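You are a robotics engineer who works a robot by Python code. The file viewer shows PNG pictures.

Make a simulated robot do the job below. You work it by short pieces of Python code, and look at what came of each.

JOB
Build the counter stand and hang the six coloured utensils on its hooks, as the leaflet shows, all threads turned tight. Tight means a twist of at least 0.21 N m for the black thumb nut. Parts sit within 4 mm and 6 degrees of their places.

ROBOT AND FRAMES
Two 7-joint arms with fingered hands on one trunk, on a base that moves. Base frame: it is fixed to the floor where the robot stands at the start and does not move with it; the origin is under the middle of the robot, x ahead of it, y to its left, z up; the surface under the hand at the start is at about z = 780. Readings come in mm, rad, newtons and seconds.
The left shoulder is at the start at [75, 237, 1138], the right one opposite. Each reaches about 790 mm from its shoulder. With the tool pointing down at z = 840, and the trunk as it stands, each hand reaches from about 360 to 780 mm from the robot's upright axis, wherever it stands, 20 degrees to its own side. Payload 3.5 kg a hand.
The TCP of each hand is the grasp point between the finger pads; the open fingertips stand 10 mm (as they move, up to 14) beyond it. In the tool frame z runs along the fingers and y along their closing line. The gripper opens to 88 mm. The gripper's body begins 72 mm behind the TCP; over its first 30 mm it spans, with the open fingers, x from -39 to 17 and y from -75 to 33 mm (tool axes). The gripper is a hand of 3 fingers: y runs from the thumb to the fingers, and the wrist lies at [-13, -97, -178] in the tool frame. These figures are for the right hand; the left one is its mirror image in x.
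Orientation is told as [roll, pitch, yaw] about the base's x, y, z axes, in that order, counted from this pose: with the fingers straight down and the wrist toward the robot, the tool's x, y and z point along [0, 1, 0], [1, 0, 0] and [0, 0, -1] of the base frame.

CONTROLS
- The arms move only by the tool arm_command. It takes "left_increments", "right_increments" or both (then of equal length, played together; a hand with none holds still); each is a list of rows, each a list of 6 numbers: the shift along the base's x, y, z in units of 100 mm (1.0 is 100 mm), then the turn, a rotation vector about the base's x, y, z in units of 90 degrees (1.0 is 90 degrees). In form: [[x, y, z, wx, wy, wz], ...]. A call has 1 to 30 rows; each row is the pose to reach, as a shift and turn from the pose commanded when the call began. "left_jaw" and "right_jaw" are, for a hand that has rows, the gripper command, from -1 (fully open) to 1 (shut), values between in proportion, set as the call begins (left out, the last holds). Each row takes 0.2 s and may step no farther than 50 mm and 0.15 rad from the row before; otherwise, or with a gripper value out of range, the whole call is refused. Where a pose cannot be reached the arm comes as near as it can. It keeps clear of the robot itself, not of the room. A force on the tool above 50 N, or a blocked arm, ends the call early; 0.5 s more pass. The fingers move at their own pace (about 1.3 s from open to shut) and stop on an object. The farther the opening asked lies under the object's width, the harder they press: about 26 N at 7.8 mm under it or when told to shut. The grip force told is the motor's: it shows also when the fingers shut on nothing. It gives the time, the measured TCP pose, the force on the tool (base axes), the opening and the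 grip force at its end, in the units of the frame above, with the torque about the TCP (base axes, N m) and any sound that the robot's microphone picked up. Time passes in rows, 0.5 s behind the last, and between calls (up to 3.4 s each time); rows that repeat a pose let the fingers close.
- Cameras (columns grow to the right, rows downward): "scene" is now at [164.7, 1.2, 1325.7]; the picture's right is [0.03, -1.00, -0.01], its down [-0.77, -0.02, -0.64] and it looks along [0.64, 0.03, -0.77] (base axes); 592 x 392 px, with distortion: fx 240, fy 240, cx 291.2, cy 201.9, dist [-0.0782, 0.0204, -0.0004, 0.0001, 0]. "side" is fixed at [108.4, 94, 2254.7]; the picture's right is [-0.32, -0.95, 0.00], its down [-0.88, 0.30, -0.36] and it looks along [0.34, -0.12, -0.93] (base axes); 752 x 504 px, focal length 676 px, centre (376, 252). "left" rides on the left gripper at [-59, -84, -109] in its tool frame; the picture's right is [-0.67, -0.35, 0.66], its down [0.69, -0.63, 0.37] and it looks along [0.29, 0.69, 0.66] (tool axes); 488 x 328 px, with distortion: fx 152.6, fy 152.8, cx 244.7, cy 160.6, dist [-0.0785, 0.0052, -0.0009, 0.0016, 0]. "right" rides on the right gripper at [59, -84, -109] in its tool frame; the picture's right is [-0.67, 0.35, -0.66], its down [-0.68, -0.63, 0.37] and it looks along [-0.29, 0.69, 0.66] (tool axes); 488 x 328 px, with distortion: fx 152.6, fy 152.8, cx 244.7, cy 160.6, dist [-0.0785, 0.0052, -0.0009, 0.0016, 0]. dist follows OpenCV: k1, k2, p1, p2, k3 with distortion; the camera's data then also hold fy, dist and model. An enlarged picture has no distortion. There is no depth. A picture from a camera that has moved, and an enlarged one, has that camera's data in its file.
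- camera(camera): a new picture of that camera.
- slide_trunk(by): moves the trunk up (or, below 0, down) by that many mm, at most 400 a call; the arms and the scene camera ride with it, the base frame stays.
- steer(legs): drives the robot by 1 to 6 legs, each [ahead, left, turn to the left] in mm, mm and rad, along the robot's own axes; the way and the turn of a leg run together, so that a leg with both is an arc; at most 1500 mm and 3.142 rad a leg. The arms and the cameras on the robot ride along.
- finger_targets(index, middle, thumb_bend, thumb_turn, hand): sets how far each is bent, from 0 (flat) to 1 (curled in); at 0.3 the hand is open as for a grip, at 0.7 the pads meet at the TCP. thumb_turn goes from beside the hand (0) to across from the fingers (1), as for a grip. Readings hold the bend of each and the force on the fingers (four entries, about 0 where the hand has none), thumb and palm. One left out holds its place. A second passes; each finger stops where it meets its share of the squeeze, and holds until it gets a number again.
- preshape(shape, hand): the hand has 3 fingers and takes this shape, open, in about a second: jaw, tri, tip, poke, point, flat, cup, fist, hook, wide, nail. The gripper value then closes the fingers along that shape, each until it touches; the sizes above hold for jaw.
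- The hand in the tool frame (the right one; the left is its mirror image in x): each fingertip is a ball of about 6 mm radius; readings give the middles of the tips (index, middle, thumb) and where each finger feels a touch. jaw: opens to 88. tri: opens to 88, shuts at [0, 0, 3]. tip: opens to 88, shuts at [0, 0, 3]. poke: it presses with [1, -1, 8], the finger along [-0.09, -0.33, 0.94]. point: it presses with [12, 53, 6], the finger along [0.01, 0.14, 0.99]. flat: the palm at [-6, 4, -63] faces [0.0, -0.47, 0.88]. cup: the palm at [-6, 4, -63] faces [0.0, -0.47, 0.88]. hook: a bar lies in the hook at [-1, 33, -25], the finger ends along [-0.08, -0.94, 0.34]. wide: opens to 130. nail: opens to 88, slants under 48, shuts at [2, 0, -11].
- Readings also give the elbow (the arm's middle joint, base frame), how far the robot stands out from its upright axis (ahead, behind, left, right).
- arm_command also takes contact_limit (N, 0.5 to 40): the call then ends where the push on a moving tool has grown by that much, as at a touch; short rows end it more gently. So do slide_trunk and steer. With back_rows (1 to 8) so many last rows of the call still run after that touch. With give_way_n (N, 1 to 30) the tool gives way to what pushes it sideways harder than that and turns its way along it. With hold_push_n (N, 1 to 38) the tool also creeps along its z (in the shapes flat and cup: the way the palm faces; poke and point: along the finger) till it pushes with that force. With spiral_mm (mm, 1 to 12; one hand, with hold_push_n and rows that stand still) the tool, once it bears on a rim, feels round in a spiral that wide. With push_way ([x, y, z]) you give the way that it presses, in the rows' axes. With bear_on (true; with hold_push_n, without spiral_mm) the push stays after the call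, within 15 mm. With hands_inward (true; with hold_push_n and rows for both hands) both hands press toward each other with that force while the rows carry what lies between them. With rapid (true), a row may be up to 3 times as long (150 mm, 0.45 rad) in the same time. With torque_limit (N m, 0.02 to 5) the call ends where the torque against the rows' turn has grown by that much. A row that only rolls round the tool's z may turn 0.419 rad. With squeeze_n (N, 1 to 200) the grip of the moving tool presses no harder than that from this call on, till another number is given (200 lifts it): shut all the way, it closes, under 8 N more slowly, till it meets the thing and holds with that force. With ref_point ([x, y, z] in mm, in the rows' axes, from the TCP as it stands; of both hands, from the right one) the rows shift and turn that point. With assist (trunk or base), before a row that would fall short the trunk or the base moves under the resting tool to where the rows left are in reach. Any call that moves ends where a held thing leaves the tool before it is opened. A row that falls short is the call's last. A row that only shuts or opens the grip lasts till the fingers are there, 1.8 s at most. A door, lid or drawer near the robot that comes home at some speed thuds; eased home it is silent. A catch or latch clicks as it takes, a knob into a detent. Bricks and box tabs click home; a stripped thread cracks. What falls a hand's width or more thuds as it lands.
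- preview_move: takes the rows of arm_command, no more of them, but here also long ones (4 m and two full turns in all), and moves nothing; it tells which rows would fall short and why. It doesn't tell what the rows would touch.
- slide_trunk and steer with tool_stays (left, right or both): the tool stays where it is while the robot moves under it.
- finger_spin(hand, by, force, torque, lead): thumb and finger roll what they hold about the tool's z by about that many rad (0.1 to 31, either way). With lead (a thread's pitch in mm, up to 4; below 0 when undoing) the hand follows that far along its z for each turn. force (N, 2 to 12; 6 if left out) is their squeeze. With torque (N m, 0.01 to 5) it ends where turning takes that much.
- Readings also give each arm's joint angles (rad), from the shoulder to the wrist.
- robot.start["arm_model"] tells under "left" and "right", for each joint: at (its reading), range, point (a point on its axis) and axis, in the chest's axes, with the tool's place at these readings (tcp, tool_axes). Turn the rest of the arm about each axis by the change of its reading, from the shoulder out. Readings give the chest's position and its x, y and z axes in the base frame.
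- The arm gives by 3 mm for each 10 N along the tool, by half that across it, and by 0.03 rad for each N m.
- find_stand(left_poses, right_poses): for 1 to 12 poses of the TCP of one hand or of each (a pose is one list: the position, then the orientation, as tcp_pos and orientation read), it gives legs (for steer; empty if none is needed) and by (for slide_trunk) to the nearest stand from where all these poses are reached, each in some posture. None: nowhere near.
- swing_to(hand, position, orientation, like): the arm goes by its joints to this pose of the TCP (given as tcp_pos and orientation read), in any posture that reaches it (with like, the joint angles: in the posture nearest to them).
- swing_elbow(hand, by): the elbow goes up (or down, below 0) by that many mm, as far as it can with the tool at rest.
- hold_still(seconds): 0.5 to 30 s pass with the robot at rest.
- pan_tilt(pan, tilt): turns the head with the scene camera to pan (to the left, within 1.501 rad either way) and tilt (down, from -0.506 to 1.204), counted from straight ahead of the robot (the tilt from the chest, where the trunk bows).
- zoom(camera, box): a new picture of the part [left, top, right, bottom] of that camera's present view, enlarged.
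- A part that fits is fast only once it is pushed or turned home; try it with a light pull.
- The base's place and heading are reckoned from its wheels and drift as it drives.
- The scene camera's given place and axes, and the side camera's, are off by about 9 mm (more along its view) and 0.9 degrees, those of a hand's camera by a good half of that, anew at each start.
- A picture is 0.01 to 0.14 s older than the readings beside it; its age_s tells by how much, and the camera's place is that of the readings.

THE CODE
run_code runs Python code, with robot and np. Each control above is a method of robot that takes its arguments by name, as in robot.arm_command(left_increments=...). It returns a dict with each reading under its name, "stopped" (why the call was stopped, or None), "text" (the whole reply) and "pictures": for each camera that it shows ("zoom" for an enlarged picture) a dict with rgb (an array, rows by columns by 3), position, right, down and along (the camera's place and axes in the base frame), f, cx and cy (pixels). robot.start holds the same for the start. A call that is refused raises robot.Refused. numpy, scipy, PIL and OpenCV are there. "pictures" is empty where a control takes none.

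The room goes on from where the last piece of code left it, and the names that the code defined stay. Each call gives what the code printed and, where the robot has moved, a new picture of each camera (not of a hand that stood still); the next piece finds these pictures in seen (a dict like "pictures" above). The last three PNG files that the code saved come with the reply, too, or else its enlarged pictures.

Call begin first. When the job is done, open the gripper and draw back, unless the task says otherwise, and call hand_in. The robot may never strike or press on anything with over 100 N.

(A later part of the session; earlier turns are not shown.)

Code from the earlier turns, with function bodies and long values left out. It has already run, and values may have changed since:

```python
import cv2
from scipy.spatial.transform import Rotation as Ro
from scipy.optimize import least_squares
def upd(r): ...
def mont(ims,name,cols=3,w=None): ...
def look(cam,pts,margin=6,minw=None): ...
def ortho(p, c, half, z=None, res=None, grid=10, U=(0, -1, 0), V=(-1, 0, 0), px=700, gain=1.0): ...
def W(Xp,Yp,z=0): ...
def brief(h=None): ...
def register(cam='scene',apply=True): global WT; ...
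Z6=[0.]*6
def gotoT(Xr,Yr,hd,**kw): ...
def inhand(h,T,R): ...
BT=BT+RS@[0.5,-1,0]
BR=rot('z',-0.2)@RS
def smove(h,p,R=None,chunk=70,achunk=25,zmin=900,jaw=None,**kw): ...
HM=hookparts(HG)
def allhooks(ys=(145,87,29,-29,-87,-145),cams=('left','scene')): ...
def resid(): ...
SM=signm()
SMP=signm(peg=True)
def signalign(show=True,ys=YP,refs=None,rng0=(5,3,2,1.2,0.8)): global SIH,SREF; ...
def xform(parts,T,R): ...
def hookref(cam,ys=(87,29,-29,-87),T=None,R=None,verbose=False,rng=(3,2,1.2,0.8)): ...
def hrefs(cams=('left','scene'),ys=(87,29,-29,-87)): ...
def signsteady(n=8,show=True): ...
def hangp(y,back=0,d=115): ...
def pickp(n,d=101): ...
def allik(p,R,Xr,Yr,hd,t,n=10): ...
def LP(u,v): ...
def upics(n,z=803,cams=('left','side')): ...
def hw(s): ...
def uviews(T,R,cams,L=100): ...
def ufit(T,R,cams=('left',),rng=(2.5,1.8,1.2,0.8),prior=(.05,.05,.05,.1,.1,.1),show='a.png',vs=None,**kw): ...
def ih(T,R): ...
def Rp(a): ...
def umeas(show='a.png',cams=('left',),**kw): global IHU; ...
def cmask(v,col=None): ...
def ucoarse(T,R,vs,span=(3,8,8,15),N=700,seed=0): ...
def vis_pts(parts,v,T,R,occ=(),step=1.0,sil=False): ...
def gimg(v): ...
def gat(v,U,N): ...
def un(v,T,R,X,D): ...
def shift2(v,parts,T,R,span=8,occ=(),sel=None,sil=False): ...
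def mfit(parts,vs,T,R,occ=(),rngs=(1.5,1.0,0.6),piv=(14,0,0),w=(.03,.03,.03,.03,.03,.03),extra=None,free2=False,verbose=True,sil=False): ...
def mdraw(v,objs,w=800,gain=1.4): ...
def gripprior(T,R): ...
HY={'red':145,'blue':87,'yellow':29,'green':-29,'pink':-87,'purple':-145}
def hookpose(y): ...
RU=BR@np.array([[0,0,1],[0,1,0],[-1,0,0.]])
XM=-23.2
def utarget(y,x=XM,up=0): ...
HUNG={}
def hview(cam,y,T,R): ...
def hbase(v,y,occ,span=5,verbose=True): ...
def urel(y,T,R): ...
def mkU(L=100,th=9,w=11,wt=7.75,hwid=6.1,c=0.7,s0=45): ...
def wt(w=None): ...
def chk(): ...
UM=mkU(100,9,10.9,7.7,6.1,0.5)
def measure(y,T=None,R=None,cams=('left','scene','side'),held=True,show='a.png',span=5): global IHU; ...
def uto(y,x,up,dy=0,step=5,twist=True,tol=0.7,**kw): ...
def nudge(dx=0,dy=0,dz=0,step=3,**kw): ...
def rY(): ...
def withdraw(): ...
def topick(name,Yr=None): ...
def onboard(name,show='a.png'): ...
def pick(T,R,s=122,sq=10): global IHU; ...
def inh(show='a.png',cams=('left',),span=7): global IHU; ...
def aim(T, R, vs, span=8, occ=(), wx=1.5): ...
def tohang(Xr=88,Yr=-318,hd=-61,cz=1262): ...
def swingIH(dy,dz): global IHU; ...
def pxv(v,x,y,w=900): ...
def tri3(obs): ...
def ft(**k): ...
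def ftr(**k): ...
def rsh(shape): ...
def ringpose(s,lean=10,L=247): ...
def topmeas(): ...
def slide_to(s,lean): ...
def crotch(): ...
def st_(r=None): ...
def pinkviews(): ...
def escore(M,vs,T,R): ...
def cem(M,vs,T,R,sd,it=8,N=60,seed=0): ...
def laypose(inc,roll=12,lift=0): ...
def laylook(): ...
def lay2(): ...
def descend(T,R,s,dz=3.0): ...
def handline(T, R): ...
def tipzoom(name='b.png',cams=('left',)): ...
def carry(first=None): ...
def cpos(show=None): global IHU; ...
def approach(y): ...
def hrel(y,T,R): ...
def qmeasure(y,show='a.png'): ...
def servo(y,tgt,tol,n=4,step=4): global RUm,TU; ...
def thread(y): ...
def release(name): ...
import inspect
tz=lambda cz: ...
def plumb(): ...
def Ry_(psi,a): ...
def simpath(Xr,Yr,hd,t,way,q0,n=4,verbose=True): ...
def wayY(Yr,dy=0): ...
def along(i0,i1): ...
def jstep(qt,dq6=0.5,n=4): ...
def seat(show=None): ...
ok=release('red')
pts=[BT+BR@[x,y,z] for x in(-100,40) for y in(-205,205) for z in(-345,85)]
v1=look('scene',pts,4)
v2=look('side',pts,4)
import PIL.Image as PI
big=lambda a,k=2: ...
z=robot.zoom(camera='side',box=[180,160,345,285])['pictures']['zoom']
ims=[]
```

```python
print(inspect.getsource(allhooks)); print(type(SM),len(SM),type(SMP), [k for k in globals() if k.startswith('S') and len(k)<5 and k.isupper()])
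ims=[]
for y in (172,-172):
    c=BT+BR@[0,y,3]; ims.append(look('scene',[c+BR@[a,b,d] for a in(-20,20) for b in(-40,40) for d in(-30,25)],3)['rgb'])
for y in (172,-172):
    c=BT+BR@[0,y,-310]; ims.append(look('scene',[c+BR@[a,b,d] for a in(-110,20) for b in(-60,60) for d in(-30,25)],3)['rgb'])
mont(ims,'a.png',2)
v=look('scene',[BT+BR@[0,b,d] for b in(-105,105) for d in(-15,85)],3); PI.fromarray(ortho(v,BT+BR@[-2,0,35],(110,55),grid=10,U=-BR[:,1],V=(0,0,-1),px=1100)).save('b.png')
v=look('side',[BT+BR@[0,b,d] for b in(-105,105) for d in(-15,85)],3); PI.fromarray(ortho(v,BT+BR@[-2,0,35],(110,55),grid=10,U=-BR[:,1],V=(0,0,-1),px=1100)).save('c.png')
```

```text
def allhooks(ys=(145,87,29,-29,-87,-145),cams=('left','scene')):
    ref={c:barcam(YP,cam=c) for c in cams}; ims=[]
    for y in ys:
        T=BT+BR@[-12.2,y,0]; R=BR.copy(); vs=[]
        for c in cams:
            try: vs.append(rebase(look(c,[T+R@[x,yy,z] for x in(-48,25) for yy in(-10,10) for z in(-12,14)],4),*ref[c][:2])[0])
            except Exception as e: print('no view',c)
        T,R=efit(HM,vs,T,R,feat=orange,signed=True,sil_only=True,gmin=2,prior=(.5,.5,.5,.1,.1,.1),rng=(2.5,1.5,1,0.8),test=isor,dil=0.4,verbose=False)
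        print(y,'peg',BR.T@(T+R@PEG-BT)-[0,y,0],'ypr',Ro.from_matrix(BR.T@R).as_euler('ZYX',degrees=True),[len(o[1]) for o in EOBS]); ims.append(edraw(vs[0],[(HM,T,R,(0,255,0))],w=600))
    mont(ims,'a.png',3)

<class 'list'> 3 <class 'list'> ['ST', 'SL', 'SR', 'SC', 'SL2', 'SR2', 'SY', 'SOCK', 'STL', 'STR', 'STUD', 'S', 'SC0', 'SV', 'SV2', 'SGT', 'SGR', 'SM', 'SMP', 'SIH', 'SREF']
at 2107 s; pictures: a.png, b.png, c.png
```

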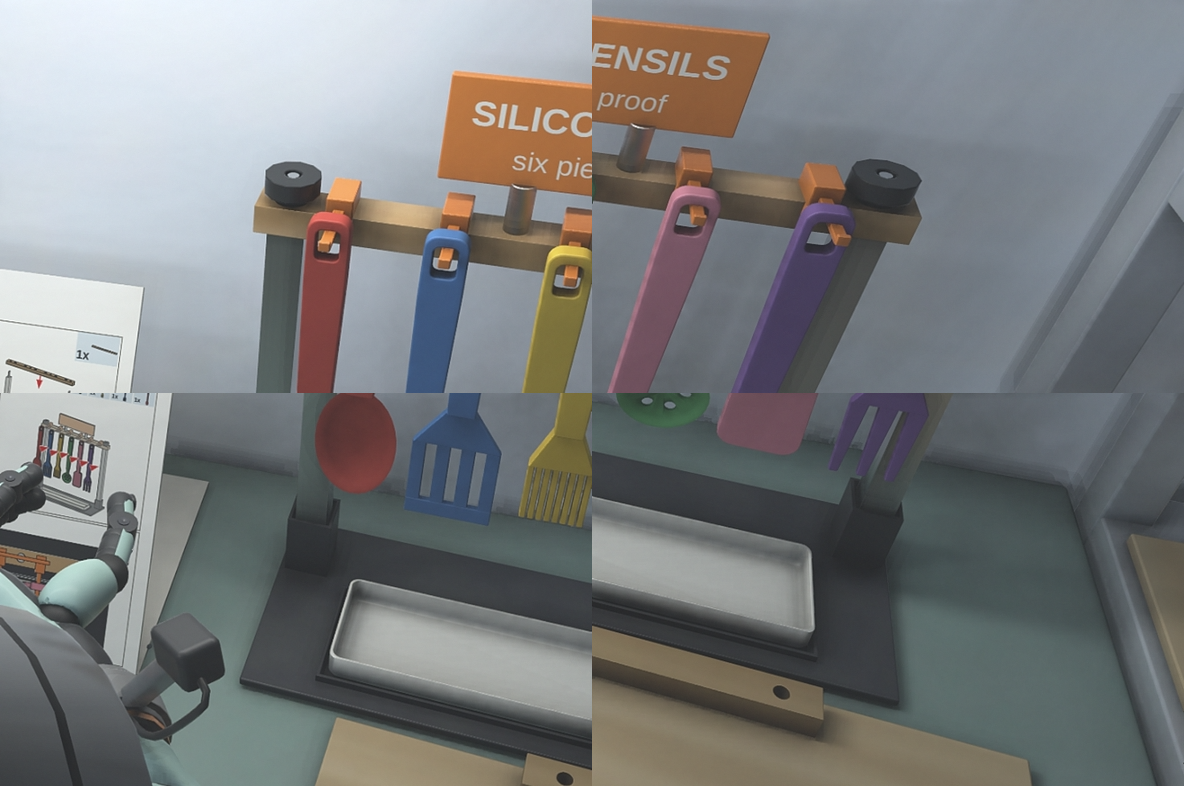

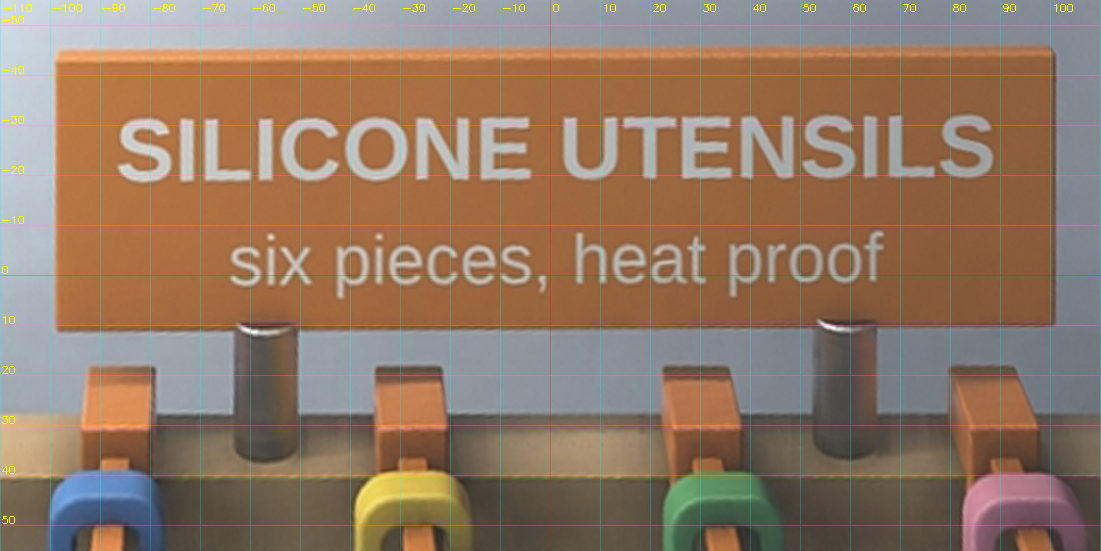

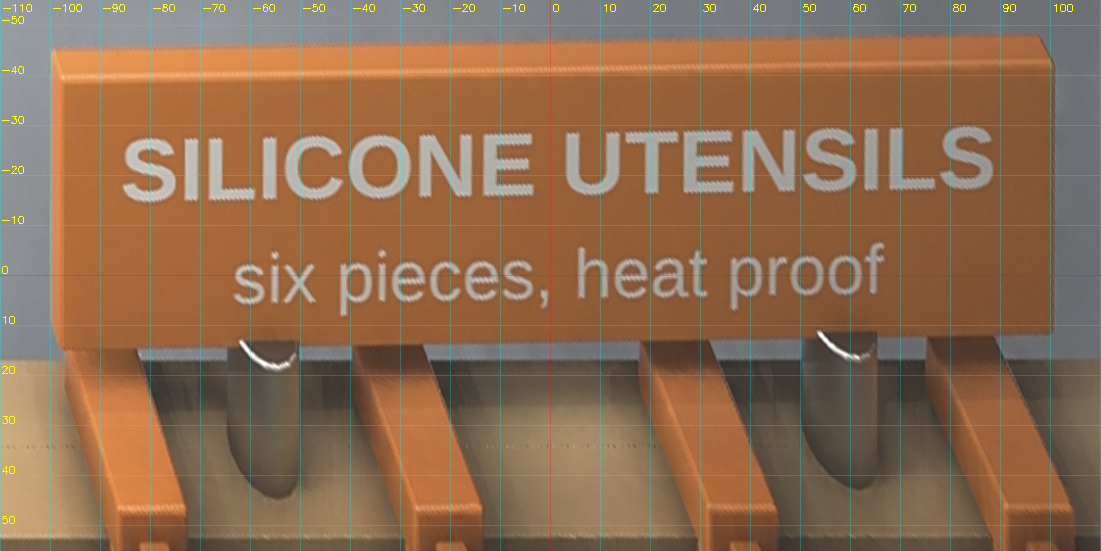

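```python
smove('left',W(610,-150,1030),Rp(0))
upd(robot.arm_command(left_increments=[Z6]*7,right_increments=[Z6]*7,left_jaw=-1,right_jaw=-1,squeeze_n=200))
r=gotoT(0,-275,-61); register(); upd(robot.hold_still(seconds=5)); brief('left'); brief('right')
for n in ['red','blue','yellow','green','pink','purple']:
    import io,contextlib
    buf=io.StringIO()
    with contextlib.redirect_stdout(buf): T,R,vs=measure(HY[n],*HUNG[n],cams=('scene','side'),held=False,show=None)
    print(n,[l for l in buf.getvalue().split('\n') if 'HOLE' in l][0])
v1=look('scene',pts,4); PI.fromarray(big(v1['rgb'],2.5)).save('a.png')
```

```text
left: p=[ 622.34  -79.63 1028.4 ] rpy=[-90.01  -0.11  94.06] F=[-0.1 -0.2  0.2] T=[0.02, 0.02, -0.02] gap=29.8 grip=0.0 el=[ 250.    9. 1037.] q=[-0.75, 0.21, 0.12, 2.34, 1.3, 1.85, -0.61]
robot [  32.15 -271.27  -54.05] None [265.0, 256.0, 574.0, 468.0]
 table frame [   1.23 -273.16] -60.54522254026078
register n 78 WT [  5.41  -4.65 -17.78] nuis [-0.   -0.05 -0.26  1.05  0.41 -0.62] res 0.03
left: p=[ 527.12  -42.63 1029.3 ] rpy=[-90.07  -0.11  94.15] F=[ 0.3  0.6 -0.8] T=[0.02, 0.0, 0.0] gap=83.0 grip=0.1 el=[ 153.   49. 1040.] q=[-0.75, 0.21, 0.12, 2.34, 1.3, 1.85, -0.6]
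right: p=[-227.2  -503.89  689.2 ] rpy=[ -0.17  24.98 -54.59] F=[ 0.7 -0.1  0.2] T=[0.03, -0.01, 0.01] gap=85.5 grip=0.1 el=[-397. -359. 1089.] q=[-0.77, 0.66, -0.29, 1.88, 0.5, -0.83, 0.54]
red  HOLE vs hook: x -28.3 (mid-arm -5.1) y +0.9  top gap 6.6 | twist -3.3 tilt -0.5 lean -0.4
blue  HOLE vs hook: x -26.1 (mid-arm -2.9) y +0.9  top gap 3.6 | twist -2.5 tilt -0.6 lean -0.3
yellow  HOLE vs hook: x -25.3 (mid-arm -2.1) y +1.1  top gap 3.2 | twist -4.3 tilt -0.4 lean -0.2
green  HOLE vs hook: x -25.6 (mid-arm -2.4) y -0.1  top gap 3.2 | twist -3.3 tilt -0.3 lean +0.0
pink  HOLE vs hook: x -28.9 (mid-arm -5.7) y +2.5  top gap 5.7 | twist -1.6 tilt -0.5 lean -0.2
purple  HOLE vs hook: x -24.2 (mid-arm -1.0) y +3.2  top gap 1.8 | twist +2.2 tilt -0.6 lean -0.3
at 2121 s; pictures: scene, right, left, side, a.png
```

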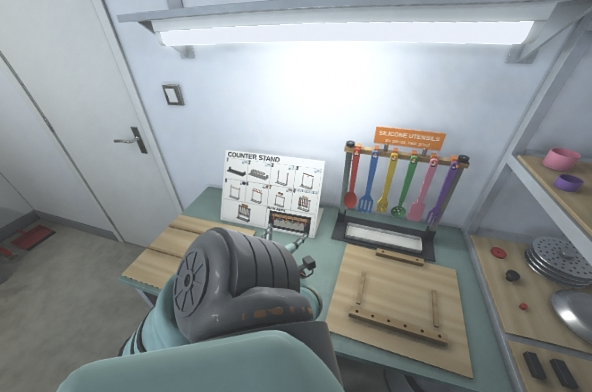

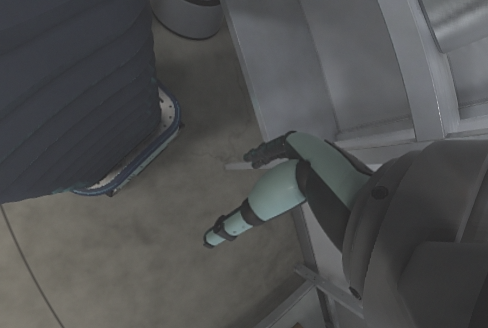

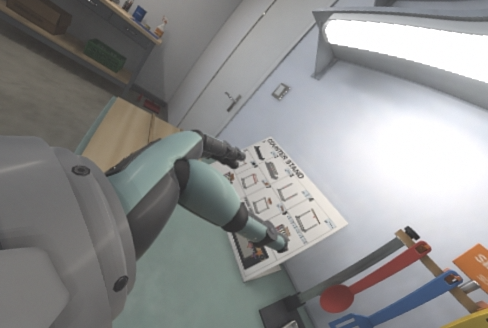

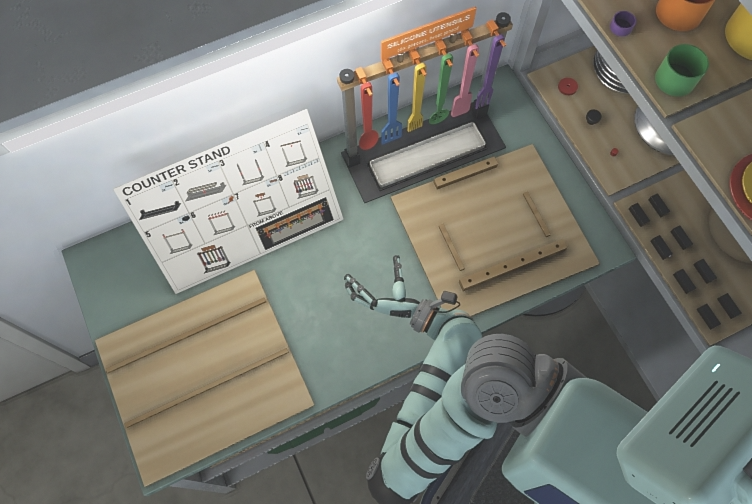

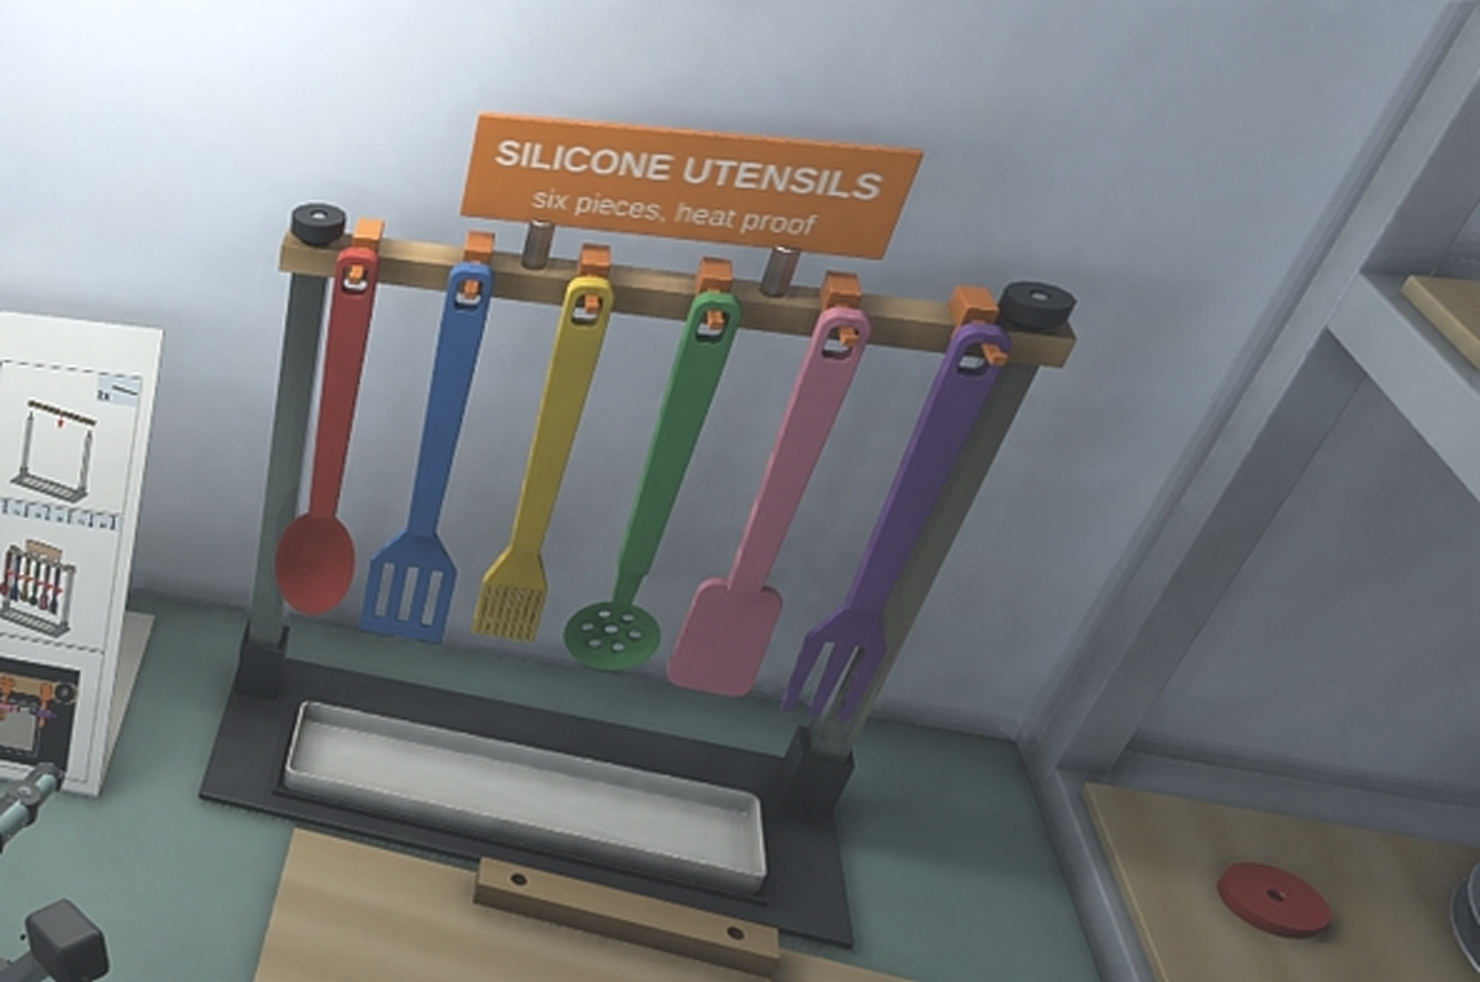

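```python
def headslope(n,zc,x0,x1,xo=-38):
    y=HY[n]; c=BT+BR@[xo,y,11-205]
    v=look('side',[c+BR@[0,a,b] for a in(-34,34) for b in(-52,52)],3)
    im=ortho(v,c,(34,52),grid=0,U=-BR[:,1],V=(0,0,-1),res=0.1).astype(float); sat=im.max(2)-im.min(2); sat=cv2.GaussianBlur(sat,(0,0),2)
    xs=[];zs=[]
    for x in np.arange(x0,x1,0.2):
        col=sat[int((zc-7+52)*10):int((zc+6+52)*10),int((x+34)*10)]; g=-np.gradient(col); k=g.argmax()
        if g[k]>0.55*((col.max()-col.min())/10) and col[:10].mean()>0.7*sat[int((zc-7+52)*10),int((x0+34)*10):int((x1+34)*10)].max(): xs.append(x); zs.append(zc-7+k/10)
    xs=np.array(xs); zs=np.array(zs); f=least_squares(lambda p:zs-p[0]-p[1]*xs,[zc,0],loss='cauchy',f_scale=0.2).x
    d=BR.T@(c+[0,0,-zc]-v['position']); tw=np.degrees(np.arctan(f[1]/(abs(d[2]/d[0])-f[1]*d[1]/d[0])))
    return tw,len(xs)
def restfit(n):
    y=HY[n]; T,R=HUNG[n]; oth=[h for k,h in HUNG.items() if k!=n]; Th,Rh=hookpose(y)
    vs=[hbase(hview(c,y,T,R),y,[(UM[:1],T,R,3)]+[(UM[:1],*h,2) for h in oth],verbose=False) for c in('scene','side')]
    occ=[(HM,Th,Rh,0.7)]
    T,R=mfit(UM,vs,T,R,occ,rngs=(2.0,1.3,0.9,0.7),w=(.03,.03,.03,.1,.1,.1),extra=lambda T,R:np.array([(hrel(y,T,R)[2]-0.8)/0.03]),verbose=False)
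    h=BR.T@(T+R@[14,0,0]-BT); a=Ro.from_matrix(RU.T@R).as_rotvec(degrees=True); return '%-7s along arm %+.1f  sideways %+.1f  twist %+.1f tilt %+.1f lean %+.1f'%(n,h[0]+12.7-XM,h[1]-y,*a)
HS={'blue':(44,-22,21),'yellow':(32,-16,17),'pink':(44,-12,13),'purple':(45,-17,17)}
print({n:'%.1f (%d)'%headslope(n,*a) for n,a in HS.items()})
for n in HY: print(restfit(n))
upd(robot.hold_still(seconds=30))
print({n:'%.1f (%d)'%headslope(n,*a) for n,a in HS.items()})
for n in HY: print(restfit(n))
```

```text
{'blue': '0.0 (0)', 'yellow': '0.0 (0)', 'pink': '0.0 (0)', 'purple': '0.0 (0)'}
red     along arm +0.9  sideways +0.7  twist -3.1 tilt -0.2 lean -0.3
blue    along arm +0.1  sideways +0.5  twist -2.8 tilt -0.3 lean -0.2
yellow  along arm +0.1  sideways -0.1  twist -4.4 tilt -0.4 lean -0.2
green   along arm -0.2  sideways -0.9  twist -3.2 tilt -0.6 lean -0.1
pink    along arm -0.6  sideways +0.1  twist -1.3 tilt -0.7 lean -0.3
purple  along arm -0.2  sideways +0.3  twist -3.8 tilt +0.3 lean -0.2
{'blue': '0.0 (0)', 'yellow': '0.0 (0)', 'pink': '0.0 (0)', 'purple': '0.0 (0)'}
red     along arm +0.9  sideways +0.7  twist -2.9 tilt -0.2 lean -0.3
blue    along arm +0.1  sideways +0.5  twist -2.8 tilt -0.2 lean -0.1
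yellow  along arm +0.2  sideways -0.0  twist -4.5 tilt -0.3 lean -0.2
green   along arm -0.1  sideways -0.9  twist -3.2 tilt -0.6 lean -0.1
pink    along arm -0.6  sideways +0.1  twist -1.3 tilt -0.7 lean -0.3
purple  along arm -0.5  sideways +0.3  twist -3.7 tilt +0.6 lean -0.0
at 2151 s; pictures: scene, side, 5859_zoom.png, 5861_zoom.png, 5863_zoom.png
```

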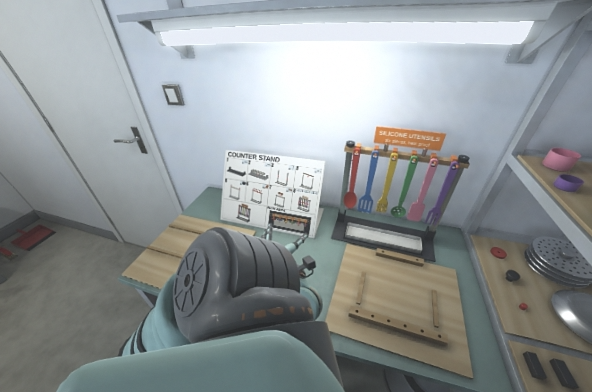

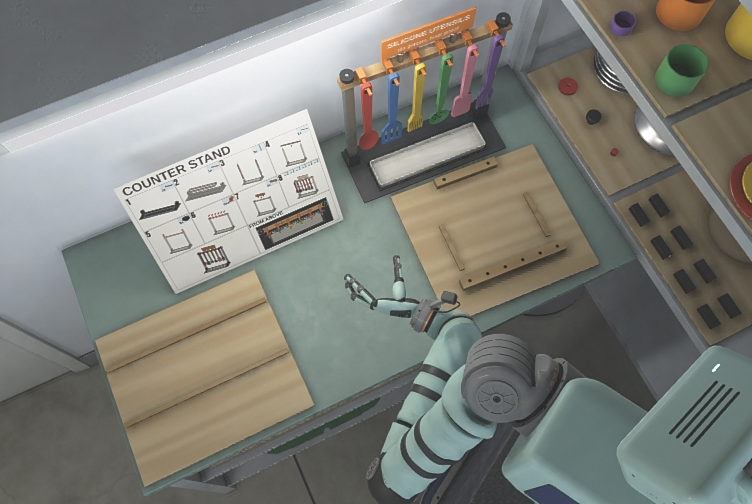

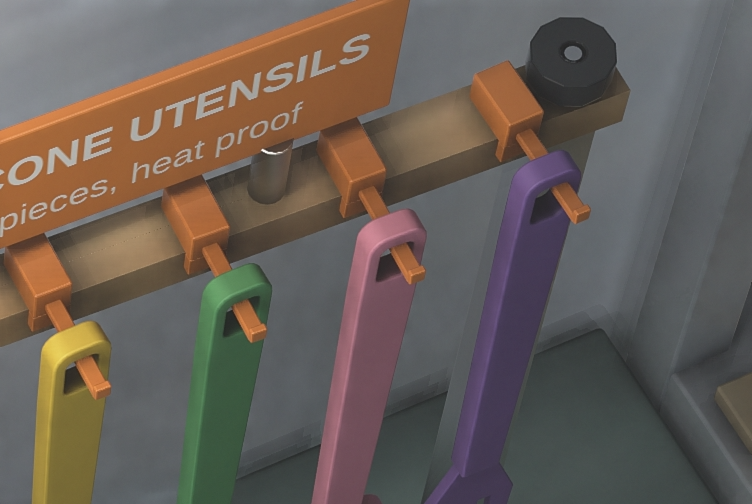

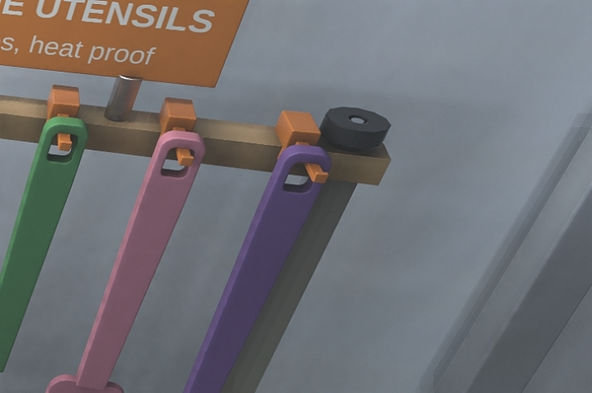

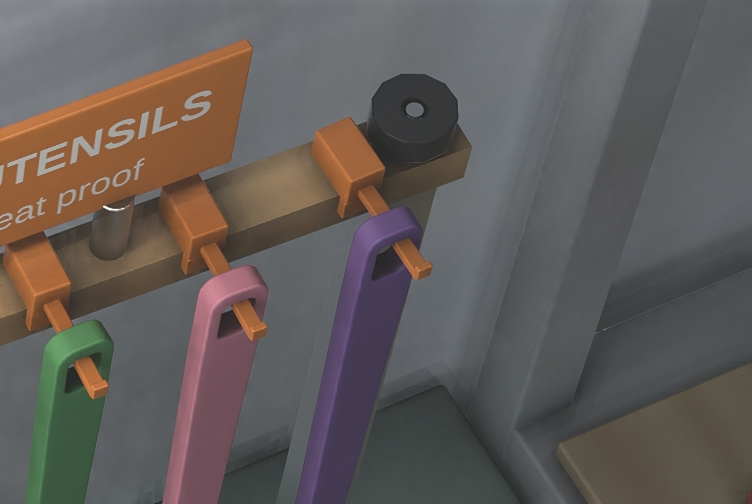

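Request:
hand_in()

```text
Handed in.
```

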